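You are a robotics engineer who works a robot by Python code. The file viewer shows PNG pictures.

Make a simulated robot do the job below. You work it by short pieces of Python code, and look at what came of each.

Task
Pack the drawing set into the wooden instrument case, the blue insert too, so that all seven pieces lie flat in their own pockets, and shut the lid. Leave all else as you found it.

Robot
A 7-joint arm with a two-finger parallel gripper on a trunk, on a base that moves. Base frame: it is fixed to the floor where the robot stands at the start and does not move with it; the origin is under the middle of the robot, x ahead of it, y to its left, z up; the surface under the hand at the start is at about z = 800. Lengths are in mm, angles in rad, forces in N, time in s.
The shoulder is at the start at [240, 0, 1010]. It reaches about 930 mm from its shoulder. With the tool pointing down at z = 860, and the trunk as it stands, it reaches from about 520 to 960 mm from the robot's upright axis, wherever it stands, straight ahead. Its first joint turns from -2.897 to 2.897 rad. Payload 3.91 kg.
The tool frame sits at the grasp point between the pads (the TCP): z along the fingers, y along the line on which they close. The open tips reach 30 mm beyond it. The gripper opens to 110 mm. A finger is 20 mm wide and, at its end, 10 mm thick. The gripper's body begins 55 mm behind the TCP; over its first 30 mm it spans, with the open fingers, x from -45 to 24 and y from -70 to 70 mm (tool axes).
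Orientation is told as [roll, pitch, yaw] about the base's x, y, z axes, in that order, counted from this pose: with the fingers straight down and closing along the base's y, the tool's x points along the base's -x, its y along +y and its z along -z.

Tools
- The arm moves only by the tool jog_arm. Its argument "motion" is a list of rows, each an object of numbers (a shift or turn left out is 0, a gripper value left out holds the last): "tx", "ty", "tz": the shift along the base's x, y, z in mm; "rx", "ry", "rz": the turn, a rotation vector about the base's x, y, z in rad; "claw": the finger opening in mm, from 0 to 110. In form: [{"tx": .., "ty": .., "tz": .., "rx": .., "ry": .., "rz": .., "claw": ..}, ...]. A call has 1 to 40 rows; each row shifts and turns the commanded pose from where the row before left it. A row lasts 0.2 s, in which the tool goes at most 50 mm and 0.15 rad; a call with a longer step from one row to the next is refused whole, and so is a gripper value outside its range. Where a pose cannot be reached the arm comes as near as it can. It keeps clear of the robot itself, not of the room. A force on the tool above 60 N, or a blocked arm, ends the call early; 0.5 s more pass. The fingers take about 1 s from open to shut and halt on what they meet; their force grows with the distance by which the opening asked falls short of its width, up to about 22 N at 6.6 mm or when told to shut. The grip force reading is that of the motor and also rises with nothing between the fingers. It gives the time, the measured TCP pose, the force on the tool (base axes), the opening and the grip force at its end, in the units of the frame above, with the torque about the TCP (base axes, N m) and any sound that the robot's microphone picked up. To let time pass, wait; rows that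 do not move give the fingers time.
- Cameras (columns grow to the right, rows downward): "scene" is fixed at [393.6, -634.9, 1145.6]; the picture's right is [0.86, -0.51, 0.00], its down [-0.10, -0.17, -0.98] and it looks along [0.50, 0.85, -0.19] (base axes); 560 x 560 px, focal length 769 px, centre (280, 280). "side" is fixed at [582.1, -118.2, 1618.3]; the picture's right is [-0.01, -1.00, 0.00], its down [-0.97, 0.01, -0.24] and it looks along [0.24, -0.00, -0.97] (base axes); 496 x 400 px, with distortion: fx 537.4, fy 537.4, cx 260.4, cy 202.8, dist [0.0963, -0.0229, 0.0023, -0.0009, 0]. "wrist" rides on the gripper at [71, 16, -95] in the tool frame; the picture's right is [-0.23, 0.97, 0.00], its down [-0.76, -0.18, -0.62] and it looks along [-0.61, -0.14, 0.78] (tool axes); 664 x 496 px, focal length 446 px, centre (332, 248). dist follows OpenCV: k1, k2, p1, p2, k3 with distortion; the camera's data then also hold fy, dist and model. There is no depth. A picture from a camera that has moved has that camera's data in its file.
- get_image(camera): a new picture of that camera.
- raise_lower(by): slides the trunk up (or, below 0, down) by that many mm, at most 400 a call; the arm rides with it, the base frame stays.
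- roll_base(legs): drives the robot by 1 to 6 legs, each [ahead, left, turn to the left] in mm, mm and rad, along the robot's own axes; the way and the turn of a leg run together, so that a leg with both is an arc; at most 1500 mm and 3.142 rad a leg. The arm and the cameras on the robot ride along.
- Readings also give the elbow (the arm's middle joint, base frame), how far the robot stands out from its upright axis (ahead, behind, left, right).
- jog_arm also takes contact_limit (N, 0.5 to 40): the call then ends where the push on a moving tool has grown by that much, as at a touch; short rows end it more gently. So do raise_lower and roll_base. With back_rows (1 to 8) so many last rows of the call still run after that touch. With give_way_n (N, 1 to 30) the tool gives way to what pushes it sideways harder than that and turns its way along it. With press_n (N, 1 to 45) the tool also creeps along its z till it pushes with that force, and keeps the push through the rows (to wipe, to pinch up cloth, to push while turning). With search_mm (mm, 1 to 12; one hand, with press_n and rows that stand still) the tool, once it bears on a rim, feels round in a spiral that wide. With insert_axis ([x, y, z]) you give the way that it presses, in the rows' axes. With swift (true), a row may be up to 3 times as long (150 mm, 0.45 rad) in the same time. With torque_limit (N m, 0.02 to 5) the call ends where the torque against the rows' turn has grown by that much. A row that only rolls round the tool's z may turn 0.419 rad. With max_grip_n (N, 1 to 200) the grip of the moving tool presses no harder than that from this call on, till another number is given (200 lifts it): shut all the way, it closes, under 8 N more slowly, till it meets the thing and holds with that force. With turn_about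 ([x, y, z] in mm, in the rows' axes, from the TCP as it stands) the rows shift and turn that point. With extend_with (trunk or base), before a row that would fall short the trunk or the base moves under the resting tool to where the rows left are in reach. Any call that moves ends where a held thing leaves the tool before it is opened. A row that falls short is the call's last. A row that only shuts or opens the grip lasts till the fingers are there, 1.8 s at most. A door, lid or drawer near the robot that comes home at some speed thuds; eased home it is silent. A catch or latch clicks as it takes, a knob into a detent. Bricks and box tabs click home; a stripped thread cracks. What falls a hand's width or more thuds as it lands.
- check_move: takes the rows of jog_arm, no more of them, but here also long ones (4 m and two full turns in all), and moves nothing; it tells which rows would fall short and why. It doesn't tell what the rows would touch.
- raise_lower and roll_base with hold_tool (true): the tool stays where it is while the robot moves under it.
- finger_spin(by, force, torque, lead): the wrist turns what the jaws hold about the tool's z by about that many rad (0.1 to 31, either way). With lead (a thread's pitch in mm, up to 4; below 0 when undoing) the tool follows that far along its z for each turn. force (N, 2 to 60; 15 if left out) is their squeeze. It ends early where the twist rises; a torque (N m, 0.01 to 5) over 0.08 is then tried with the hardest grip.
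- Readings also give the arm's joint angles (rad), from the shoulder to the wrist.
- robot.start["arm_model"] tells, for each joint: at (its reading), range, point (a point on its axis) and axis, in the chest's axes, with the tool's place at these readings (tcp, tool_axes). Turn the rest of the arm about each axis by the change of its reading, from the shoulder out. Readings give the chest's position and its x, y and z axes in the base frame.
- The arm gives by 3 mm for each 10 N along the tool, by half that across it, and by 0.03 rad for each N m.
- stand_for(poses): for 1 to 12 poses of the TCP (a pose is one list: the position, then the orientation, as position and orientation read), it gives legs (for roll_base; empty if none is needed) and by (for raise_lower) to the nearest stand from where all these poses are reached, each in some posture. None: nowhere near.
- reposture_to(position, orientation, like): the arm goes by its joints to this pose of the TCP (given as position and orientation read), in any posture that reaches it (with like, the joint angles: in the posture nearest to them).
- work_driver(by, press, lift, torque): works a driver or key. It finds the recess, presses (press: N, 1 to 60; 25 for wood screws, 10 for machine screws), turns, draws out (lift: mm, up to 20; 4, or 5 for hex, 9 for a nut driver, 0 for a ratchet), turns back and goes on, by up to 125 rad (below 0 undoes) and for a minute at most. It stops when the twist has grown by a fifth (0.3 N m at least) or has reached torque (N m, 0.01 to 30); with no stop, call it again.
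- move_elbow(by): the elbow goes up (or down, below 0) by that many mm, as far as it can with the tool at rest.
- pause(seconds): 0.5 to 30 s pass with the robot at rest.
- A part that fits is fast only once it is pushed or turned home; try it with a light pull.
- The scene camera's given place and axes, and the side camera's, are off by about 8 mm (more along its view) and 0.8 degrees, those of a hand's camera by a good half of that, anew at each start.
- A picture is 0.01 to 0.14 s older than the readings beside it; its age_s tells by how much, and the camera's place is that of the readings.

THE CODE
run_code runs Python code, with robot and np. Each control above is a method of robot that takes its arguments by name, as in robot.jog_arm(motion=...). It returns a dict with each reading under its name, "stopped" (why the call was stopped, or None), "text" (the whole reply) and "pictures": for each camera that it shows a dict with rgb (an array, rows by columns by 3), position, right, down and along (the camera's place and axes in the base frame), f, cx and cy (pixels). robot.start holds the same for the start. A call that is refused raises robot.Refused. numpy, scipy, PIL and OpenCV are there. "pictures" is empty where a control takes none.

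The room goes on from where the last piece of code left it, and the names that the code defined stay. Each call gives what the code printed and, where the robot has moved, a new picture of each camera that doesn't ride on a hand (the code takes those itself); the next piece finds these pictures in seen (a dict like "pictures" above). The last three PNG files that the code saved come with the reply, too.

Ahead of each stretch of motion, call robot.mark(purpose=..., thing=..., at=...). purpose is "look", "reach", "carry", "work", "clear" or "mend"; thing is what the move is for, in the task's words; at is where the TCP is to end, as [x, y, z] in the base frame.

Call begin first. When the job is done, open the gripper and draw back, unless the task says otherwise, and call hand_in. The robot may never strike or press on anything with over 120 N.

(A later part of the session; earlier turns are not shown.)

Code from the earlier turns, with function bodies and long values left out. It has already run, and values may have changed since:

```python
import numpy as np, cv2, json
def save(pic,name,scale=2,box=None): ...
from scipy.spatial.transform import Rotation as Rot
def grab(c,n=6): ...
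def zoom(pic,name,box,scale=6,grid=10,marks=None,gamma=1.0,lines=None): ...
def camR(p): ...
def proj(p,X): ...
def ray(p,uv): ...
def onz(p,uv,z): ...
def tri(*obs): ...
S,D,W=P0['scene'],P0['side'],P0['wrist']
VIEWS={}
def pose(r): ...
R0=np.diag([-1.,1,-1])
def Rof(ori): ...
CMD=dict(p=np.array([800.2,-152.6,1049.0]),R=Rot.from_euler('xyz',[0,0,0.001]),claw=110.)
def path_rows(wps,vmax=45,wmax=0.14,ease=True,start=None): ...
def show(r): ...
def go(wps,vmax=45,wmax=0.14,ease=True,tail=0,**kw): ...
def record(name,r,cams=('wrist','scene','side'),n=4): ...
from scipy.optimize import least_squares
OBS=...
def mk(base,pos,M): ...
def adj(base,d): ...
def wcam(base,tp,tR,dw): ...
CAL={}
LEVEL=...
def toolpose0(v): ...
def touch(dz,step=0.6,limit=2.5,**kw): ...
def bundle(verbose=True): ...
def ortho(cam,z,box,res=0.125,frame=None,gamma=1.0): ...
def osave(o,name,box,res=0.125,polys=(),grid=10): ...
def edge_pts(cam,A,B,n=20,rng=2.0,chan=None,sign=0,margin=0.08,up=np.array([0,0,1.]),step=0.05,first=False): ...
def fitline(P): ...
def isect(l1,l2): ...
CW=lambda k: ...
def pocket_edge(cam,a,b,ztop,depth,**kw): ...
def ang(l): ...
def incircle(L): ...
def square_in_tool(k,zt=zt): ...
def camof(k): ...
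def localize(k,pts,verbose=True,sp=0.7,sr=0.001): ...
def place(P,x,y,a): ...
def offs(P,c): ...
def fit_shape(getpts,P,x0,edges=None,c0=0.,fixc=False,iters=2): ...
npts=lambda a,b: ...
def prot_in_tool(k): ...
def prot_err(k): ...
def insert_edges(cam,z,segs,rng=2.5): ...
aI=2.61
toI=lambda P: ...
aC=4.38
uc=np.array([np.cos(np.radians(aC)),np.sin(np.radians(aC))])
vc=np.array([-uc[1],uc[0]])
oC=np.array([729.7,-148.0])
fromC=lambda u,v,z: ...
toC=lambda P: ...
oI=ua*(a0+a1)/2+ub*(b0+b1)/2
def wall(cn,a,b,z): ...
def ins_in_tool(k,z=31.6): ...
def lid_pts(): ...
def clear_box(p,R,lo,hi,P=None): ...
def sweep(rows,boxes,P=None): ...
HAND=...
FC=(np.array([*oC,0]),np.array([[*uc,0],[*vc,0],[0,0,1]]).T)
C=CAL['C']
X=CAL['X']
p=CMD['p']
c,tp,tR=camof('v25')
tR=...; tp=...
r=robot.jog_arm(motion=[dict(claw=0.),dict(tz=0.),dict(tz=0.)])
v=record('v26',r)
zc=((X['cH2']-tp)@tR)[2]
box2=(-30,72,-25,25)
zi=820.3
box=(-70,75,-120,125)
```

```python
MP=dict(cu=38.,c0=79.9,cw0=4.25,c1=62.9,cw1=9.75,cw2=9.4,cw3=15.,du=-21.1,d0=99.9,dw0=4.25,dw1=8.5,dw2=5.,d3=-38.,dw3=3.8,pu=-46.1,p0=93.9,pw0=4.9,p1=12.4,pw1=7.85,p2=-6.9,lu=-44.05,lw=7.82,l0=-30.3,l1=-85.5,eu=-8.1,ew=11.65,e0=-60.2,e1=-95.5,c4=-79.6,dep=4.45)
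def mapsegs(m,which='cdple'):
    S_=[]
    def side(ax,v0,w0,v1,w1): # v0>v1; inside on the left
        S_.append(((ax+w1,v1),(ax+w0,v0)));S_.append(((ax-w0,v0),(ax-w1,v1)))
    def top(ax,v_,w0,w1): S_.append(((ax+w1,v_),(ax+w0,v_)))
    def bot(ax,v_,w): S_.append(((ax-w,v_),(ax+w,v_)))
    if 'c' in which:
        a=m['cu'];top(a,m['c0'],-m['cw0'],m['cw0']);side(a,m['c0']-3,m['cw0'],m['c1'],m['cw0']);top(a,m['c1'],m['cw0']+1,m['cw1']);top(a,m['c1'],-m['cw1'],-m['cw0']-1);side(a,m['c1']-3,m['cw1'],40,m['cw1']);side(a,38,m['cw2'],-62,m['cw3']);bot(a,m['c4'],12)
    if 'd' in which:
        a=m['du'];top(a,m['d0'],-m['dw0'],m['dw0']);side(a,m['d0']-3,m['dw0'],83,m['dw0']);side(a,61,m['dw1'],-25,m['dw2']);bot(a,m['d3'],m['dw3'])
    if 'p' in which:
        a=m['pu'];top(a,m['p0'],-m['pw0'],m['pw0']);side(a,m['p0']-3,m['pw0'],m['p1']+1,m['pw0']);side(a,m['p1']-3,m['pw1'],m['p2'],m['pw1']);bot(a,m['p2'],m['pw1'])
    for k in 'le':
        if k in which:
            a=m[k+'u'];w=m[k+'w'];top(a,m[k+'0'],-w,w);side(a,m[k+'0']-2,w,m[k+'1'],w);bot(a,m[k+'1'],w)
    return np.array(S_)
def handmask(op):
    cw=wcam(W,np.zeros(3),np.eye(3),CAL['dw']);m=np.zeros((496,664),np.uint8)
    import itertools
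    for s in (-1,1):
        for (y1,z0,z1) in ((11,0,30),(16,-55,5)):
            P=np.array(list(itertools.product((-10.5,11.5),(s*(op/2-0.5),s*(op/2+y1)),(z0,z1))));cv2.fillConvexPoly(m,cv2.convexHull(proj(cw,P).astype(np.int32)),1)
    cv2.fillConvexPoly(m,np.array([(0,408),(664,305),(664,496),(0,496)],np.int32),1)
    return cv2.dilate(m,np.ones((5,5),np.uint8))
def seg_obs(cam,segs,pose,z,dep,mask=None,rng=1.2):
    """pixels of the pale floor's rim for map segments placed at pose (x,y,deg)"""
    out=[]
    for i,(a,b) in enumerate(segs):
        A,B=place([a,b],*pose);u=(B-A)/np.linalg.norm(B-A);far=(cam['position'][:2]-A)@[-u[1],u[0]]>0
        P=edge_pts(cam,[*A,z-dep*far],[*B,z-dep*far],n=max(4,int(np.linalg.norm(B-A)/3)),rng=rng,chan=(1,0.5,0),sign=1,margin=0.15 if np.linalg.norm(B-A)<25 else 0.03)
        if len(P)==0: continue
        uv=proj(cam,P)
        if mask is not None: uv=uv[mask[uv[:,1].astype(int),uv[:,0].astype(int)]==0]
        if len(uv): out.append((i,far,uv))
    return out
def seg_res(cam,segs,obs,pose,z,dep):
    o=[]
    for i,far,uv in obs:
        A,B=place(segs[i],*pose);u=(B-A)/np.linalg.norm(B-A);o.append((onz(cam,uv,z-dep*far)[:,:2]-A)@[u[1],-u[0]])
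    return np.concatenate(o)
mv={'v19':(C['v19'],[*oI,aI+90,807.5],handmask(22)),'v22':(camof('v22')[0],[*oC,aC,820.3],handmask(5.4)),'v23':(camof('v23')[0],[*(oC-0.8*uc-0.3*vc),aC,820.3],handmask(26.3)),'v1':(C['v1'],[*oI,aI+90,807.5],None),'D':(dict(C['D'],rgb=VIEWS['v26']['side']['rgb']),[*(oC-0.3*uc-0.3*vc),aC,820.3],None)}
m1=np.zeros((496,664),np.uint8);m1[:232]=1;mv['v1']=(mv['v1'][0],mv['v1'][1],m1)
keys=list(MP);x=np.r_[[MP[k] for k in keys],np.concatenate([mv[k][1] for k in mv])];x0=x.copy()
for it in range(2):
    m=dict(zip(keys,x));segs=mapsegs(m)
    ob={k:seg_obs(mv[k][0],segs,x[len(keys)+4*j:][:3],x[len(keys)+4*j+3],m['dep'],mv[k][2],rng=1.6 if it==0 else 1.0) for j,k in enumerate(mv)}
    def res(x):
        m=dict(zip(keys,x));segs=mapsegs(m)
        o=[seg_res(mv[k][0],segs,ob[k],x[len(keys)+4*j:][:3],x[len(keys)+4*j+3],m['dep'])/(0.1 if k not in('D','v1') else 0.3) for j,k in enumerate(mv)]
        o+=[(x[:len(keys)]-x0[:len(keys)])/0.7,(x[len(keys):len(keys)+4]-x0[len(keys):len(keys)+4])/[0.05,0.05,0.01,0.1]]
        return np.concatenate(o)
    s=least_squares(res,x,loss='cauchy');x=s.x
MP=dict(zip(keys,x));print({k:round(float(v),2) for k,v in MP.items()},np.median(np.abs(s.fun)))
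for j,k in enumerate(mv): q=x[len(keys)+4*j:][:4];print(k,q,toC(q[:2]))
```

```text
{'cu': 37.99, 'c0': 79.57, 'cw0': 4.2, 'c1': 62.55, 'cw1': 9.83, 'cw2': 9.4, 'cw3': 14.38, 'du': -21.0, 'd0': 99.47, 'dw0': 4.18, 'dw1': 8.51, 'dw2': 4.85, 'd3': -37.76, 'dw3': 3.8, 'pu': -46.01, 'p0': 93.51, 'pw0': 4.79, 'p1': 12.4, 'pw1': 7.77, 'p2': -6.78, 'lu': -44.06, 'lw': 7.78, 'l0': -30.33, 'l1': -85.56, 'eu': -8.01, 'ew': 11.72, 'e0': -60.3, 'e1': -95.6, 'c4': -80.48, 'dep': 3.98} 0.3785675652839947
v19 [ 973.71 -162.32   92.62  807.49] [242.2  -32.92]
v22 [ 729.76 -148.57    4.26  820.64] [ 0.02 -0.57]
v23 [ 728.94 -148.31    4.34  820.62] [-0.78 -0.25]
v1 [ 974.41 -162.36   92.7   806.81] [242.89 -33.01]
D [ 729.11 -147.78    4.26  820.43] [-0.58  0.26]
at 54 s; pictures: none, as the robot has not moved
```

```python
def axis_in_tool(k,z,x0,w0,x1,w1,yc=0.,chan=(1,1,1),rng=1.0,sign=1):
    cw=CW(k)
    A=fitline(edge_pts(cw,[x0,yc-w0,z],[x1,yc-w1,z],n=30,rng=rng,chan=chan,sign=sign,margin=0.02))
    B=fitline(edge_pts(cw,[x1,yc+w1,z],[x0,yc+w0,z],n=30,rng=rng,chan=chan,sign=sign,margin=0.02))
    f=lambda l,x:l[0][1]+(x-l[0][0])*l[1][1]/l[1][0]
    m=lambda x:(f(A,x)+f(B,x))/2
    a=np.degrees(np.arctan2(m(x1)-m(x0),x1-x0))
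    print(k,'centre y at 0',round(m(0),2),'angle',round(a,2),'halfwidths',round((f(B,x0)-f(A,x0))/2,2),round((f(B,x1)-f(A,x1))/2,2),'sd',round(A[2],2),round(B[2],2),A[3],B[3]);return m(0),a
axis_in_tool('v25',zc+1,14,8.2,62,10.5,yc=-1.2,chan=(0,0,1));axis_in_tool('v26',zc+1,14,8.2,62,10.5,chan=(0,0,1))
OI=np.array([729.35,-148.3]);AI=4.3;ZI=820.6
def insw(u,v): return place([(u,v)],*OI,AI)[0]
t=insw(38,50.35);print(t)
p=CMD['p']
wps=[((p[0],p[1],862),),((770,205,880),),((752,20,880),94.2),((757,-80,876),94.2),((t[0],t[1],858),94.2)]
rows,_=path_rows(wps);HN=[HAND[0],HAND[1],((-12,-27,-55),(12,27,30)),HAND[3],HAND[4]]
print(sweep(rows+[dict(tz=-8)],HN),sweep(rows,[((-28,-14,25),(131,14,35))]))
```

```text
v25 centre y at 0 -1.22 angle 0.43 halfwidths 8.11 10.6 sd 0.03 0.04 26 27
v26 centre y at 0 -0.09 angle -0.19 halfwidths 8.2 10.82 sd 0.16 0.24 30 30
[763.47 -95.24]
[145, 113, 78, 53, 49, 40, 8, 8, 7, 0, 0] [127, 92, 53, 16, 11, 18, 23, 26, 25, 19]
at 54 s; pictures: none, as the robot has not moved
```

```python
def lid_pts(th=0.262):
    P=[]
    for s in np.r_[np.linspace(0,134,40),7,127,140,148]:
        for v_ in np.r_[np.linspace(-117,117,60),-110,110]:
            if s>134 and abs(v_)>17: continue
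            rim=(s<=7 or s>=127 or abs(v_)>=110)
            for t_ in ((0,10,19) if rim else (10,19)):
                P.append(fromC(70.3+s*np.sin(th)+t_*np.cos(th),v_,826.5+s*np.cos(th)-t_*np.sin(th)))
    return np.array(P)
LID=lid_pts()
wps=[((p[0],p[1],862),),((768,205,882),),((742,30,882),94.15),((752,-75,878),94.15),((t[0],t[1],858),94.15)]
rows,_=path_rows(wps);sw=sweep(rows+[dict(tz=-8)],HN);print(sw,sweep(rows,[((-28,-14,25),(131,14,35))]))
if min(sw)>=6:
    robot.mark(purpose='carry',thing='compass',at=[t[0],t[1],850.5])
    r=go(wps,tail=2)
    v=record('v27',r); v=record('v27',r); save(v['wrist'],'a.png',2)
    zoom(v['scene'],'b.png',(280,330,540,560),4.5,gamma=0.6)
```

```text
[146, 115, 82, 60, 57, 44, 16, 14, 12, 6, 6] [128, 94, 55, 22, 19, 27, 34, 33, 27, 18]
t 56.1 pos [762.2, -95.6, 859.5] cmd [763.47 -95.24 858.  ] ori [0.0, -0.001, 1.649] cmd [0.0, 0.0, 1.643] F [0.7, -0.1, -0.1] T [0.01, 0.03, -0.01] open 16.7 gf 22.1 stop None
  q [-0.862, 1.73, 1.484, 2.206, 1.393, 1.546, 0.147] elbow [649.6, 249.2, 1064.7] chest [290.8, 1.0, 1008.0] []
v27 sd [np.float64(3.0), np.float64(0.6), np.float64(0.6)] campos [ 751.5 -168.8  954.1]
v27 sd [np.float64(2.2), np.float64(0.6), np.float64(0.6)] campos [ 751.5 -168.8  954.1]
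at 56 s; pictures: scene, side, a.png, b.png
```

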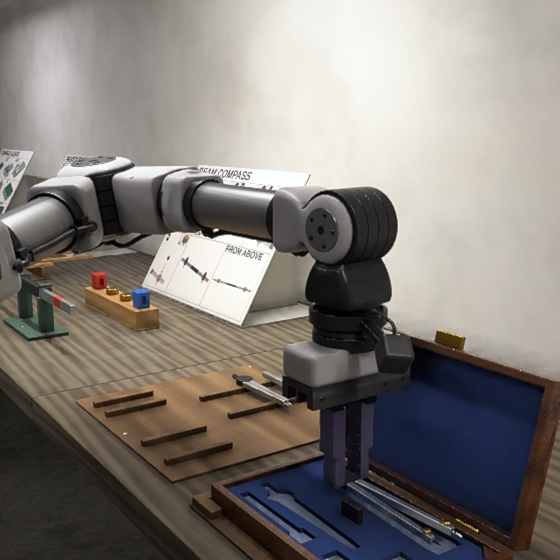

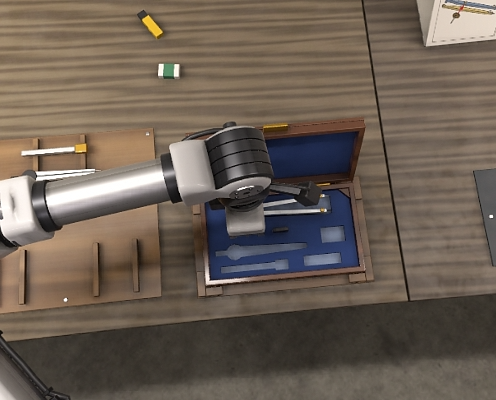

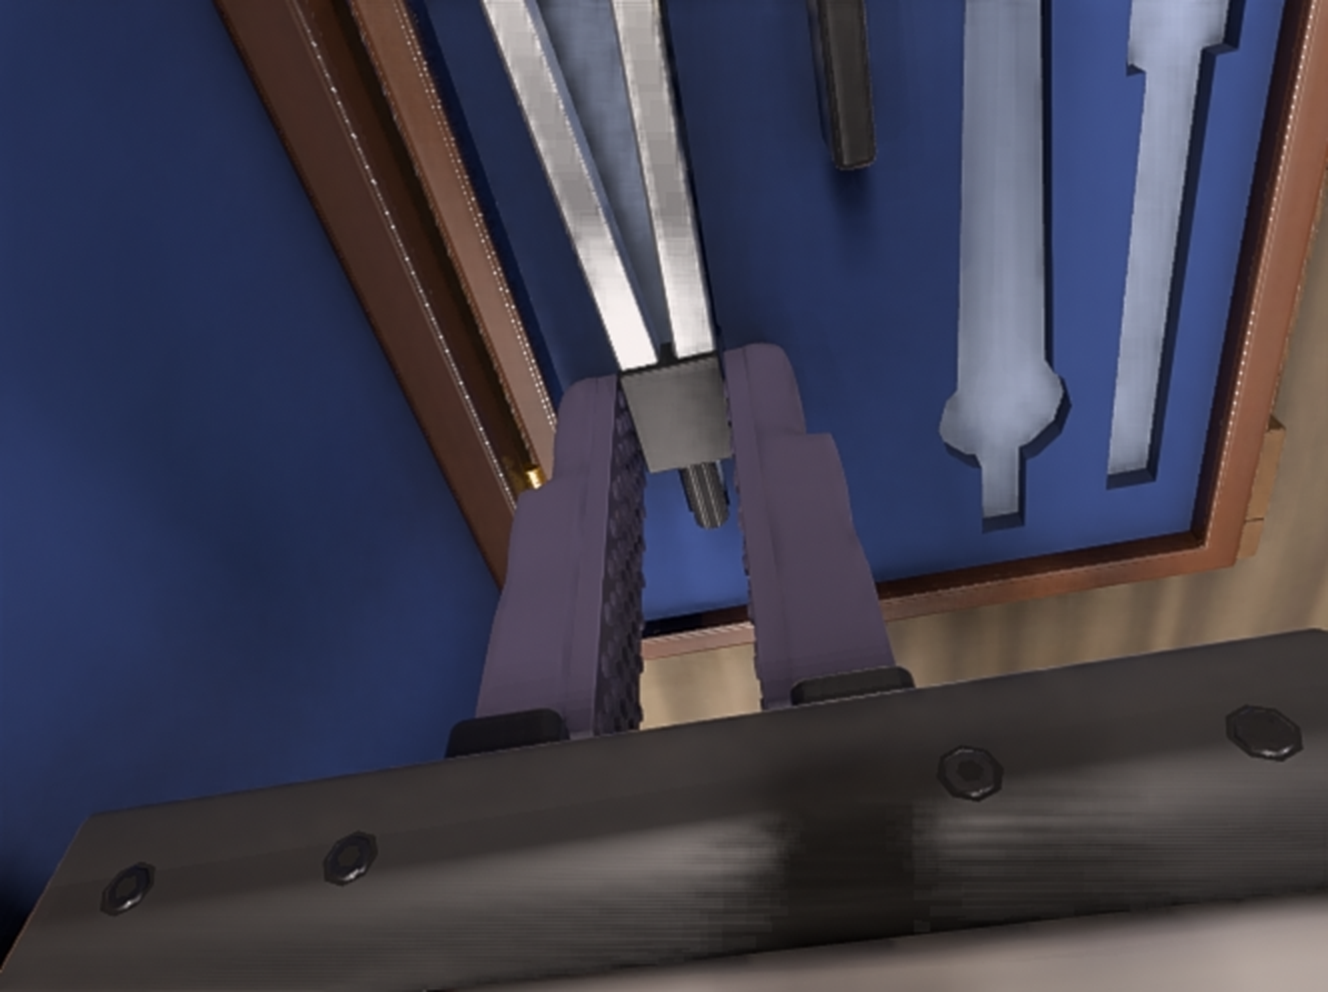

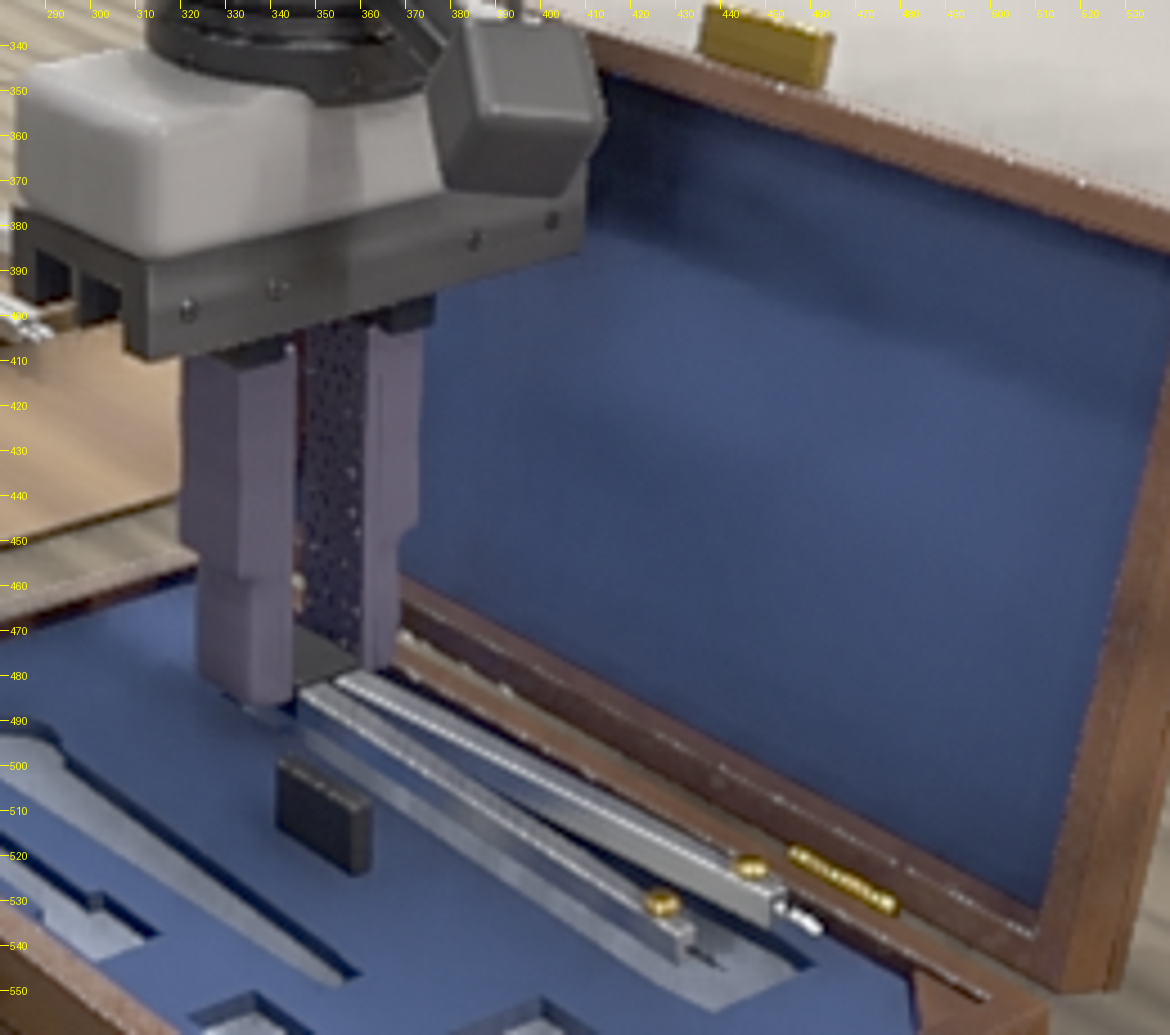

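```python
def on_insert(k,which,verbose=True,extra=None):
    """pose of the tool in the insert's frame: u, v, height of the TCP over the insert, yaw"""
    CAL['TP'].pop(k,None);cam,tp,tR=camof(k);segs=mapsegs(MP,which);mask=handmask(VIEWS[k]['opening'])
    if extra is not None: mask=np.maximum(mask,extra)
    x=np.array([*OI,AI,ZI]);x0=x.copy()
    for rng in (2.5,1.2,0.7):
        ob=seg_obs(cam,segs,x[:3],x[3],MP['dep'],mask,rng)
        s=least_squares(lambda x:np.r_[seg_res(cam,segs,ob,x[:3],x[3],MP['dep'])/0.1,(x-x0)/[1.5,1.5,0.4,0.7]],x,loss='cauchy' if rng<2 else 'soft_l1');x=s.x
    uv=place([tp[:2]-x[:2]],0,0,-x[2])[0];yaw=Rot.from_matrix(tR@R0).as_euler('xyz',degrees=True)[2]-x[2]
    sd=np.sqrt(np.diag(np.linalg.inv(s.jac.T@s.jac)))
    if verbose: print(k,'tcp',tp,'insert seen at',x,'sd',sd,'n',len(s.fun),'med',round(np.median(np.abs(s.fun))*0.1,3),'\n   => u,v',uv,'h',round(tp[2]-x[3],2),'yaw',round(yaw,2))
    return uv,tp[2]-x[3],yaw
uv,h,yaw=on_insert('v27','dp')
axis_in_tool('v27',zc+1,14,8.2,62,10.8,chan=(1,1,0))
v=VIEWS['v27']
zoom(v['side'],'a.png',(280,180,350,230),14,gamma=0.8)
box2=(-30,72,-25,25);osave(ortho(CW('v27'),zc,box2,0.08,None,0.6),'b.png',box2,0.08,grid=5)
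for uvs in [(427.3,530.3),(447,522.6)]: print(place(onz(C['S'],uvs,ZI+h-24.3)[None,:2]-OI,0,0,-AI))
```

```text
v27 tcp [762.6  -95.86 858.88] insert seen at [ 728.79 -147.87    4.19  820.97] sd [0.06 0.14 0.03 0.14] n 112 med 0.049 
   => u,v [37.52 49.4 ] h 37.91 yaw 90.09
v27 centre y at 0 0.07 angle -0.51 halfwidths 8.1 10.53 sd 0.03 0.04 30 24
[[ 26.17 -65.98]]
[[ 47.82 -66.37]]
at 56 s; pictures: a.png, b.png
```

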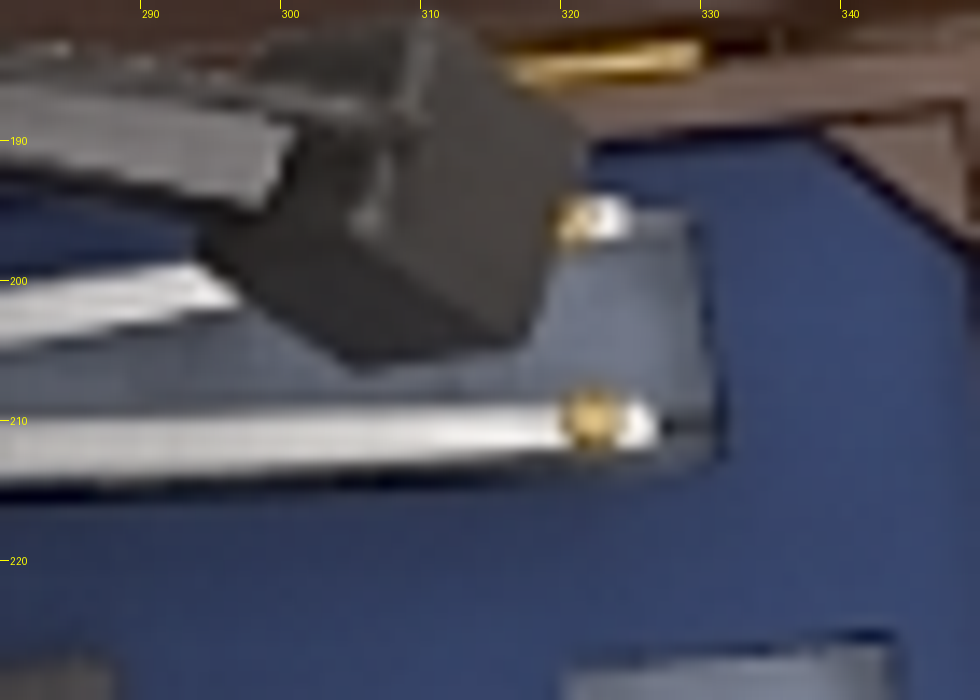

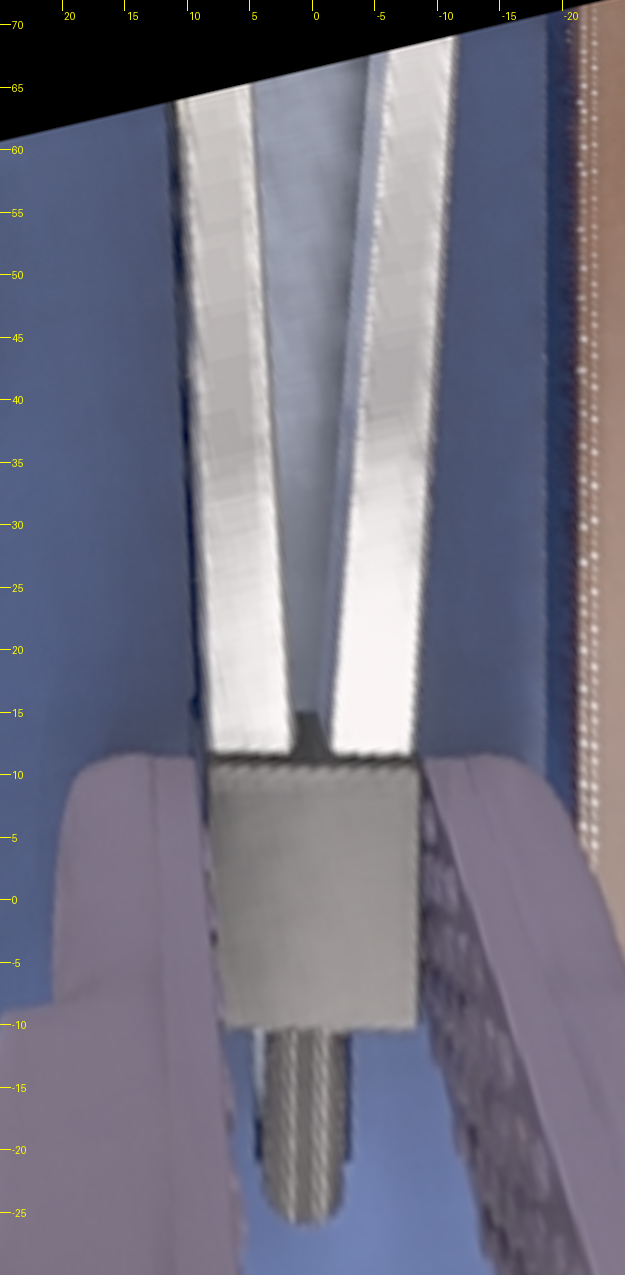

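```python
for s_,d_ in [((427.3,530.3),(322.3,210)),((447,522.6),(321.2,195.7))]:
    P,e=tri((C['S'],s_),(C['D'],d_));print(P,e,place(P[None,:2]-OI,0,0,-AI))
    for z in (ZI+h-24.3,ZI+h-25.3): print('  D only',z,place(onz(C['D'],d_,z)[None,:2]-[729.11,-147.78],0,0,-4.26))
# how the two fixed cameras see a known corner of the same pocket
print(place(onz(C['S'],(460.8,544.5),ZI)[None,:2]-OI,0,0,-AI),place(onz(C['S'],(438.7,554.5),ZI)[None,:2]-OI,0,0,-AI))
```

```text
[ 761.64 -210.59  833.09] [array([-0.1,  0. ]), array([ 0. , -0.1])] [[ 27.53 -64.53]]
  D only 834.2098256271855 [[ 27.45 -64.84]]
  D only 833.2098256271855 [[ 27.67 -64.98]]
[ 783.39 -209.76  833.34] [array([ 0.3, -0.1]), array([-0.1,  0.1])] [[ 49.28 -65.34]]
  D only 834.2098256271855 [[ 49.51 -65.87]]
  D only 833.2098256271855 [[ 49.75 -66.01]]
[[ 49.96 -79.91]] [[ 24.88 -80.26]]
at 56 s; pictures: none, as the robot has not moved
```

```python
def seat(du,dv,dyaw,h,hend=29.0,limit=3.0,first=2.0):
    d=place([(du,dv)],0,0,AI)[0]
    n=int(np.ceil((h-hend-first)/0.8))
    rows=[dict(tx=float(d[0]),ty=float(d[1]),tz=-first,rz=float(np.radians(dyaw)))]+[dict(tz=-(h-hend-first)/n)]*n
    r=robot.jog_arm(motion=rows,contact_limit=limit)
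    z_before=CMD['p'][2]
    CMD['p']=CMD['p']+[d[0],d[1],0];CMD['R']=Rot.from_euler('z',dyaw,degrees=True)*CMD['R']
    CMD['p'][2]=r['position'][2] if r['stopped'] else z_before-(h-hend)
    show(r);return r
r=seat(0.6,1.0,-0.45,h)
v=record('v28',r);VIEWS['v28']['loaded']=True
uv,h,yaw=on_insert('v28','dp')
zoom(v['scene'],'b.png',(300,450,490,560),7,gamma=0.6)
zoom(v['wrist'],'a.png',(200,0,450,300),4,gamma=0.6)
```

```text
t 58.8 pos [764.7, -94.1, 850.3] cmd [763.99 -94.2  850.3 ] ori [-0.001, -0.002, 1.639] cmd [0.0, 0.0, 1.635] F [-0.1, 0.3, -0.5] T [0.03, 0.02, -0.01] open 16.7 gf 21.9 stop stopped in row 10: the force on the tool changed by as much as was asked; the commanded pose now lies on the row's line, as far along as the tool got
  q [-0.862, 1.719, 1.503, 2.206, 1.412, 1.538, 0.159] elbow [647.8, 249.1, 1065.7] chest [290.9, 0.9, 1007.9] []
v28 sd [np.float64(2.3), np.float64(0.6), np.float64(0.6)] campos [ 751.8 -167.1  945.8]
v28 tcp [763.89 -94.54 850.63] insert seen at [ 729.73 -147.58    4.37  820.39] sd [0.06 0.13 0.03 0.13] n 112 med 0.05 
   => u,v [38.1  50.28] h 30.24 yaw 89.48
at 59 s; pictures: scene, side, b.png, a.png
```

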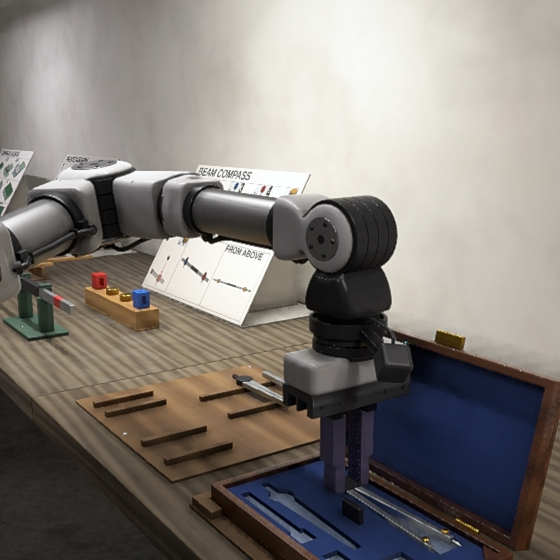

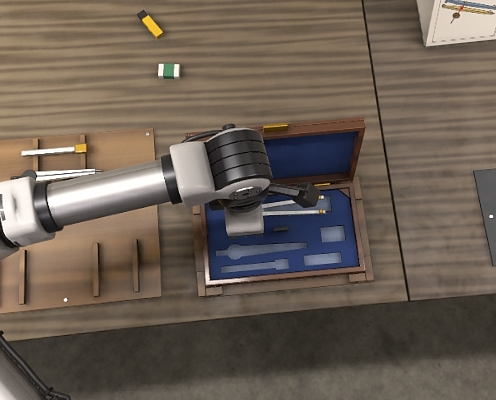

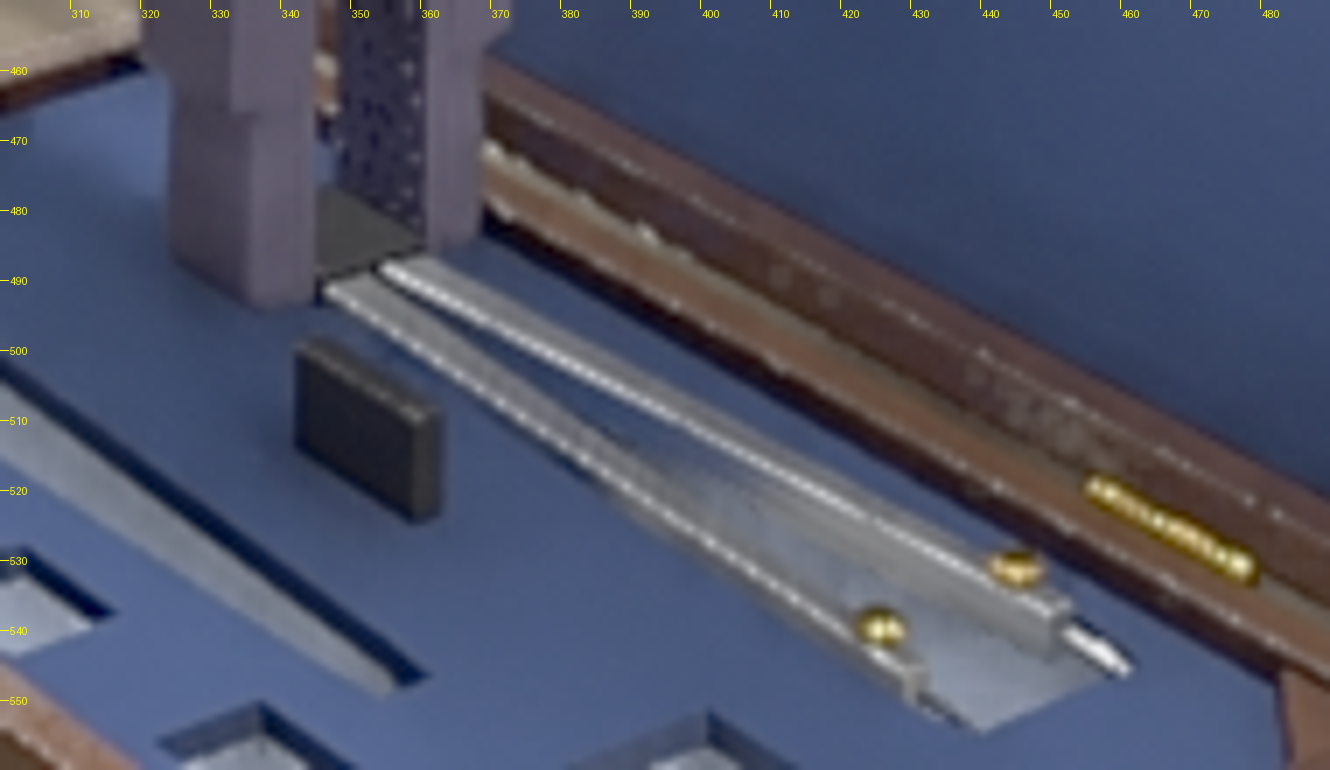

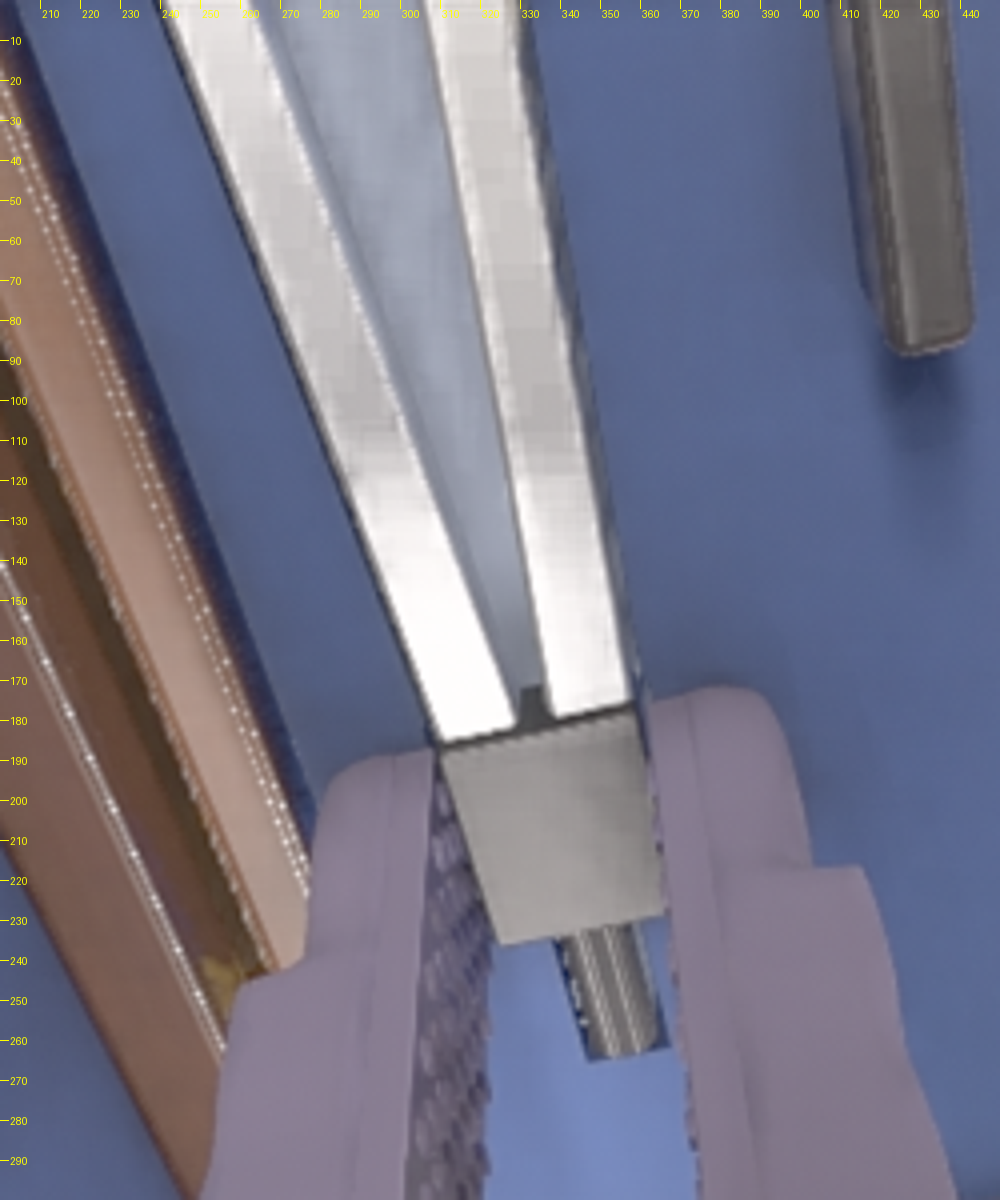

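```python
robot.mark(purpose='clear',thing='compass',at=[760,-92,872])
r=robot.jog_arm(motion=[dict(claw=20.5)]);CMD['claw']=20.5
robot.mark(purpose='reach',thing='dividers',at=[828.5,192.9,845])
p=CMD['p']
wps=[((p[0]-0.5,p[1],863),),((748,-70,882),),((745,25,885),93.5,22),((820,176,884),93.3),((828.7,191.5,870),93.3)]
rows,_=path_rows(wps);print(sweep(rows,HN))
r=go(wps,tail=2)
v=record('v29',r); v=record('v29',r); save(v['wrist'],'a.png',2)
zoom(v['scene'],'b.png',(300,450,490,560),7,gamma=0.6)
box=(-70,75,-120,125);osave(ortho(dict(C['D'],rgb=v['side']['rgb']),ZI+2,box,0.2,FC,0.7),'c.png',box,0.2)
```

```text
[6, 14, 16, 16, 42, 32, 34, 61, 90]
t 61.8 pos [828.1, 191.6, 870.9] cmd [828.7 191.5 870. ] ori [0.002, 0.0, 1.629] cmd [0.0, 0.0, 1.628] F [1.4, -0.4, -0.6] T [-0.01, 0.0, 0.01] open 21.9 gf 0.0 stop None
  q [-1.356, 1.658, 1.457, 1.88, 1.452, 1.653, 0.981] elbow [501.0, 341.5, 1041.3] chest [290.9, 0.9, 1008.0] []
v29 sd [np.float64(2.4), np.float64(0.6), np.float64(0.6)] campos [815.6 119.8 966. ]
v29 sd [np.float64(3.7), np.float64(0.6), np.float64(0.6)] campos [815.6 119.8 966. ]
at 62 s; pictures: scene, side, a.png, b.png, c.png
```

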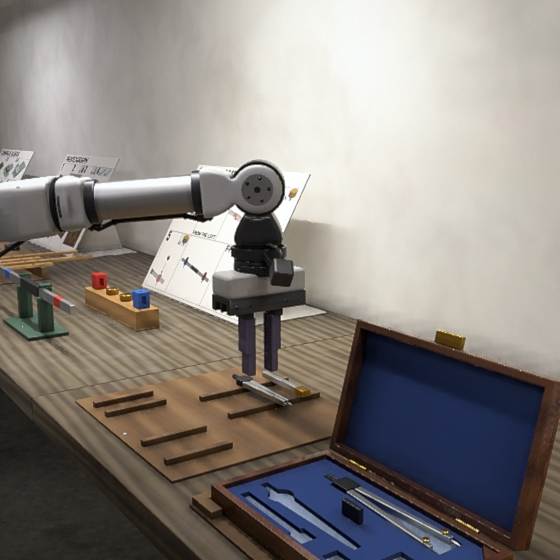

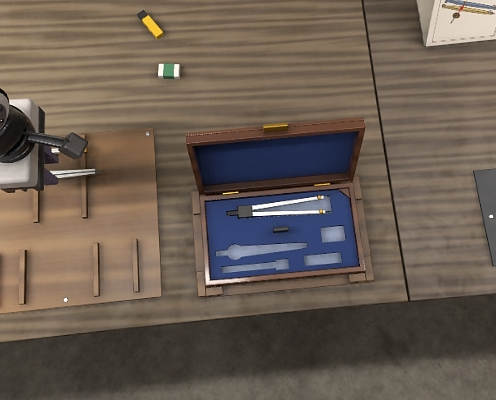

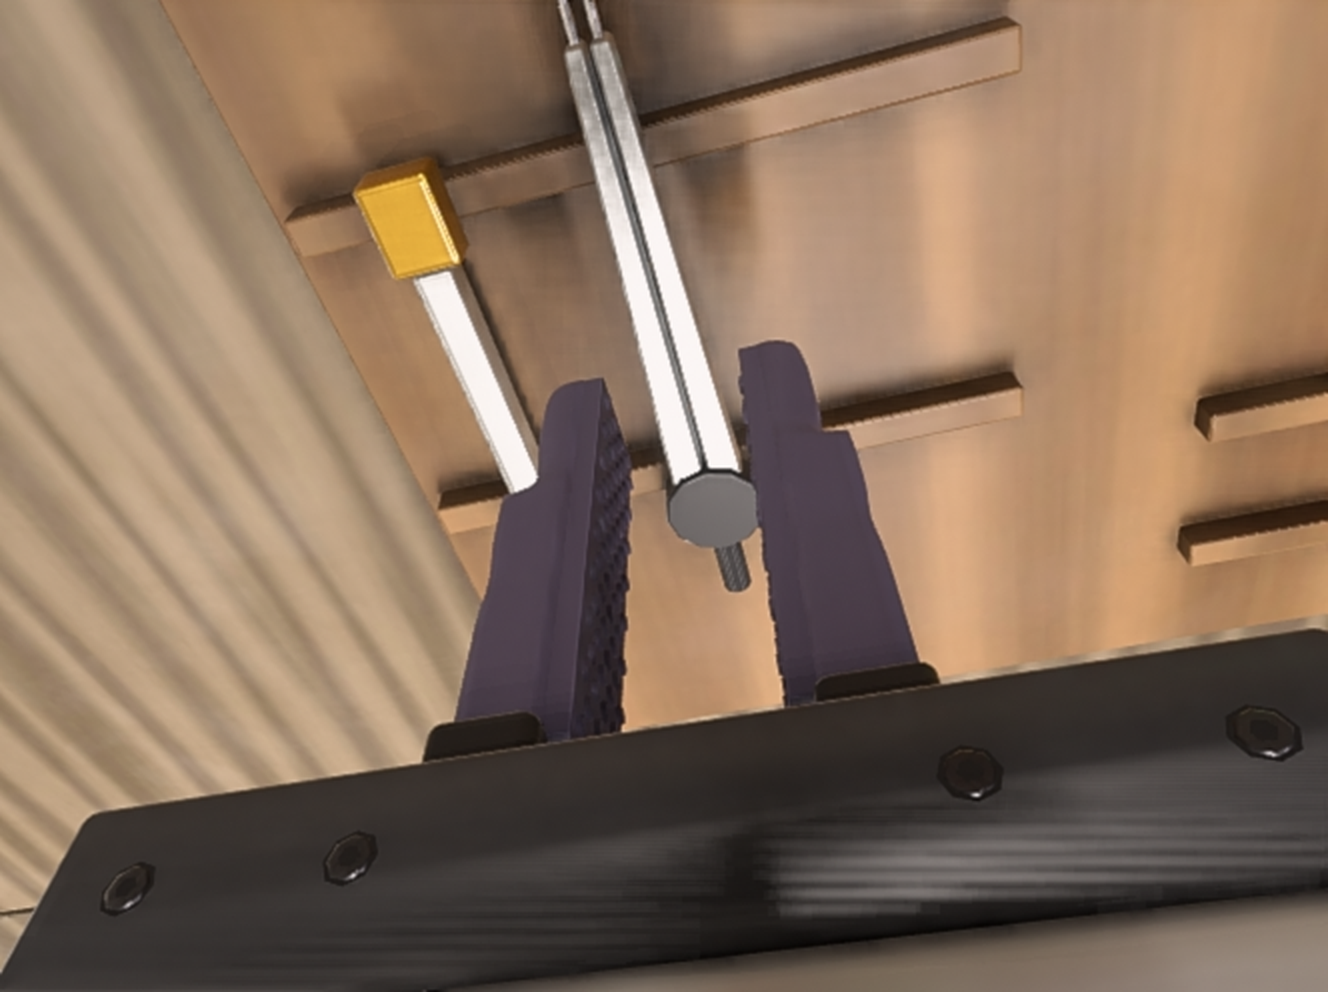

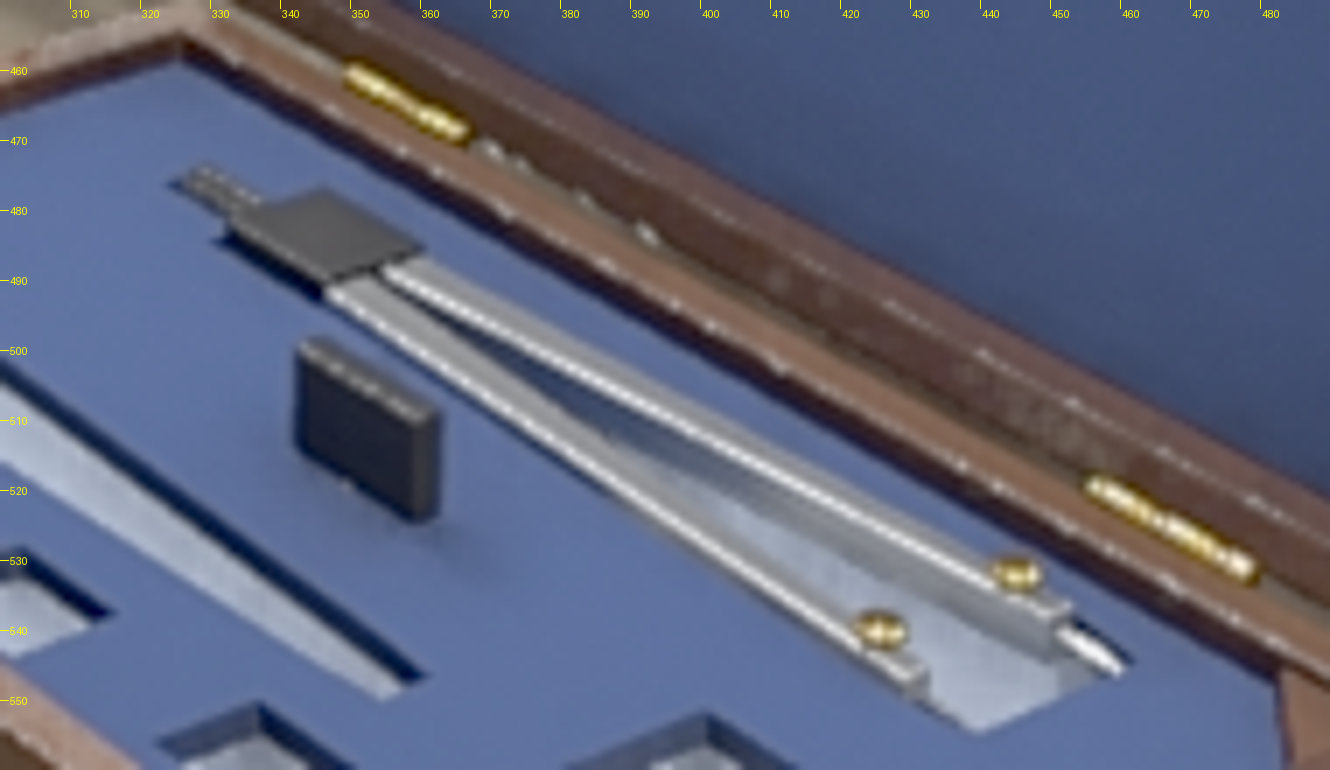

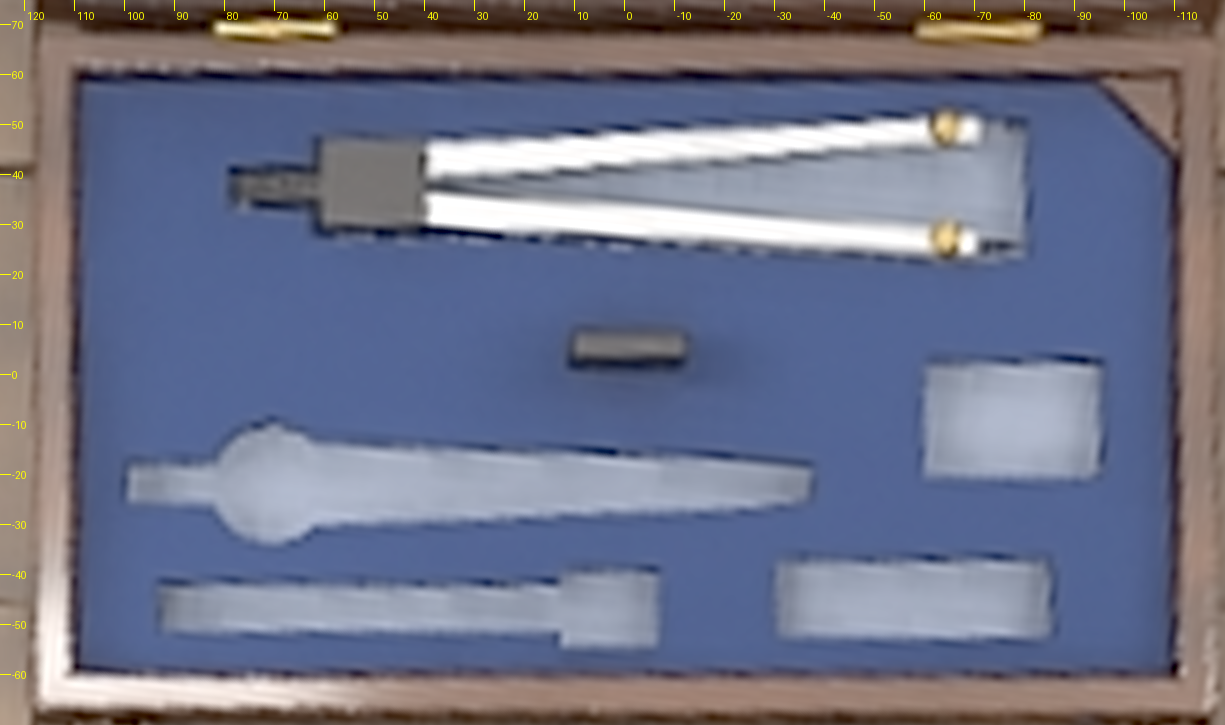

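```python
W29=VIEWS['v29']['wrist']
zoom(W29,'a.png',(160,0,400,310),4,gamma=1.2)
c,tp,tR=camof('v29');print(tp,proj(c,X['divhead']))
zd=tp[2]-819.4
box2=(-75,75,-55,25);osave(ortho(CW('v29'),zd,box2,0.12,None,1.2),'b.png',box2,0.12,grid=5)
axis_in_tool('v29',zd,-28,7.2,45,4.2,yc=0,chan=(0,0,1),rng=2)
```

```text
[828.05 191.58 870.64] [358.4  254.25]
v29 centre y at 0 -1.58 angle -0.6 halfwidths 7.16 4.15 sd 0.04 0.08 26 28
at 62 s; pictures: a.png, b.png
```

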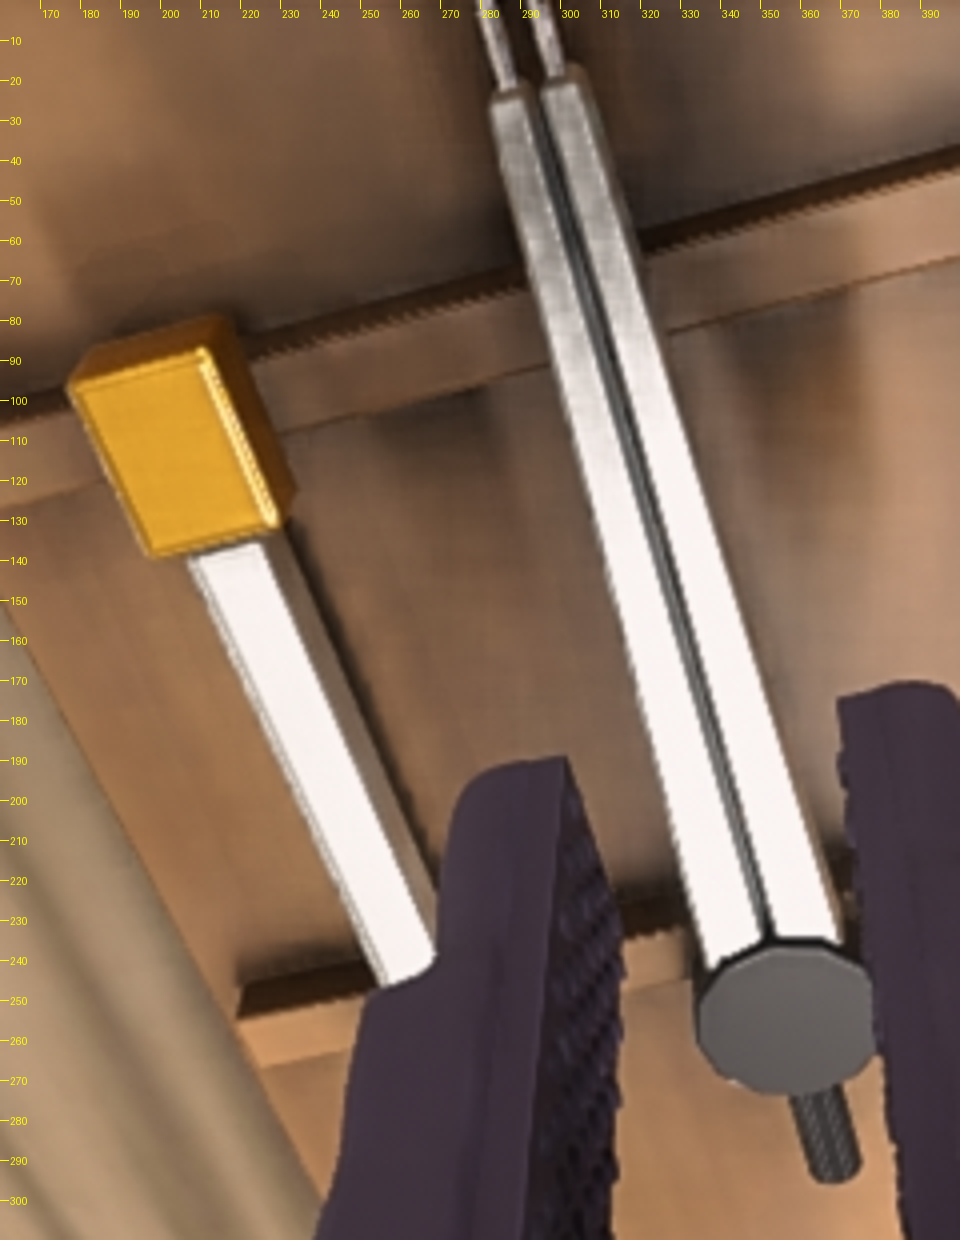

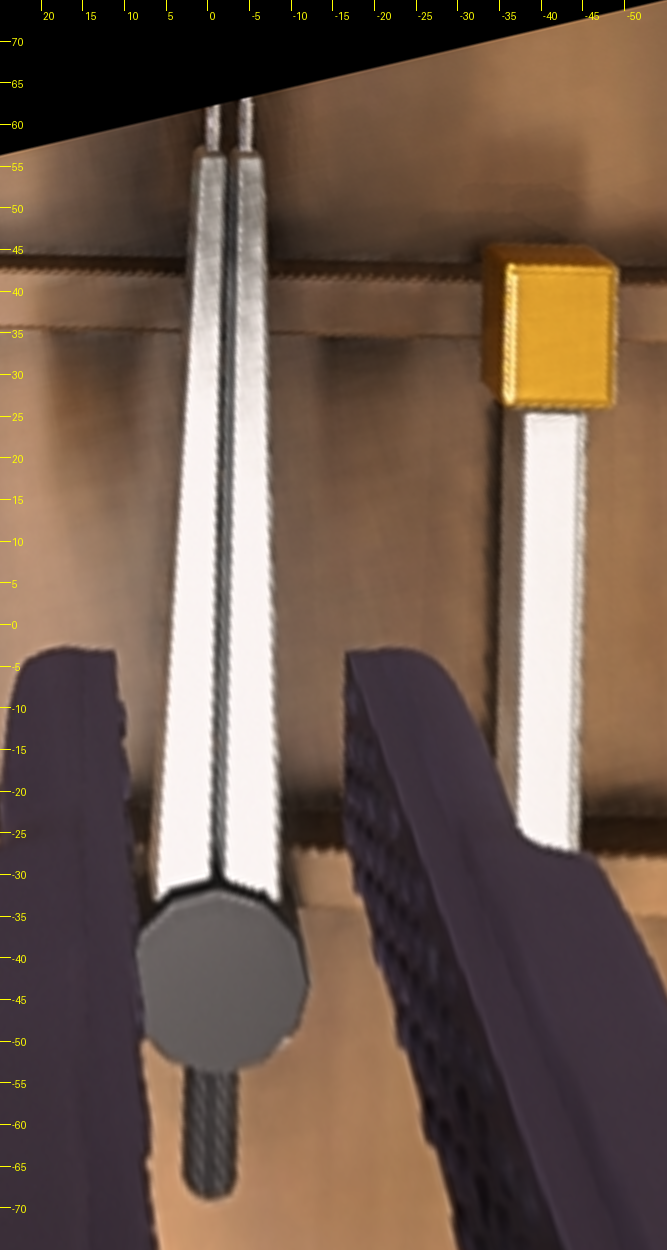

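```python
p=CMD['p']
r=go([((p[0]+1.45,p[1]+1.5,853),94.0),((p[0]+1.45,p[1]+1.5,844.6),94.0)],vmax=14,tail=2)
v=record('v30',r,cams=('wrist',)); c,tp,tR=camof('v30');print(tp)
zd=tp[2]-819.4
y0,a0=axis_in_tool('v30',zd,12,5.6,45,4.2,yc=0,chan=(0,0,1),rng=2)
box2=(-65,75,-55,25);osave(ortho(CW('v30'),zd,box2,0.12,None,1.2),'a.png',box2,0.12,grid=5)
if abs(y0)<1.0 and 844<tp[2]<845.8:
    r=robot.jog_arm(motion=[dict(claw=0.),dict(tz=0.),dict(tz=0.)]);CMD['claw']=0.;show(r)
    v=record('v31',r); v=record('v31',r)
    axis_in_tool('v31',zd,14,5.5,50,4.0,yc=0,chan=(0,0,1),rng=2)
    osave(ortho(CW('v31'),zd,box2,0.12,None,1.2),'b.png',box2,0.12,grid=5)
```

```text
t 62.9 pos [830.3, 192.6, 844.2] cmd [830.15 193.   844.6 ] ori [0.002, -0.002, 1.639] cmd [0.0, 0.0, 1.641] F [0.2, -0.1, -0.2] T [0.02, 0.01, -0.01] open 21.9 gf 0.2 stop None
  q [-1.354, 1.628, 1.503, 1.883, 1.496, 1.62, 0.974] elbow [504.8, 345.1, 1029.2] chest [290.9, 0.9, 1008.0] []
v30 sd [np.float64(3.1)] campos [818.1 121.7 939.6]
[829.84 193.11 844.49]
v30 centre y at 0 0.33 angle -1.16 halfwidths 5.34 4.29 sd 0.14 0.03 29 30
t 64.1 pos [830.3, 192.6, 844.2] cmd [830.15 193.   844.6 ] ori [0.002, -0.002, 1.639] cmd [0.0, 0.0, 1.641] F [-0.7, 0.5, -0.1] T [0.0, 0.0, -0.02] open 12.5 gf 22.0 stop None
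  q [-1.354, 1.628, 1.503, 1.883, 1.496, 1.62, 0.974] elbow [504.8, 345.1, 1029.2] chest [290.9, 0.9, 1008.0] []
v31 sd [np.float64(1.6), np.float64(0.6), np.float64(0.6)] campos [818.1 121.7 939.6]
v31 sd [np.float64(1.5), np.float64(0.6), np.float64(0.6)] campos [818.1 121.7 939.6]
v31 centre y at 0 -0.31 angle -0.59 halfwidths 5.55 4.04 sd 0.04 0.03 27 30
at 64 s; pictures: scene, side, a.png, b.png
```

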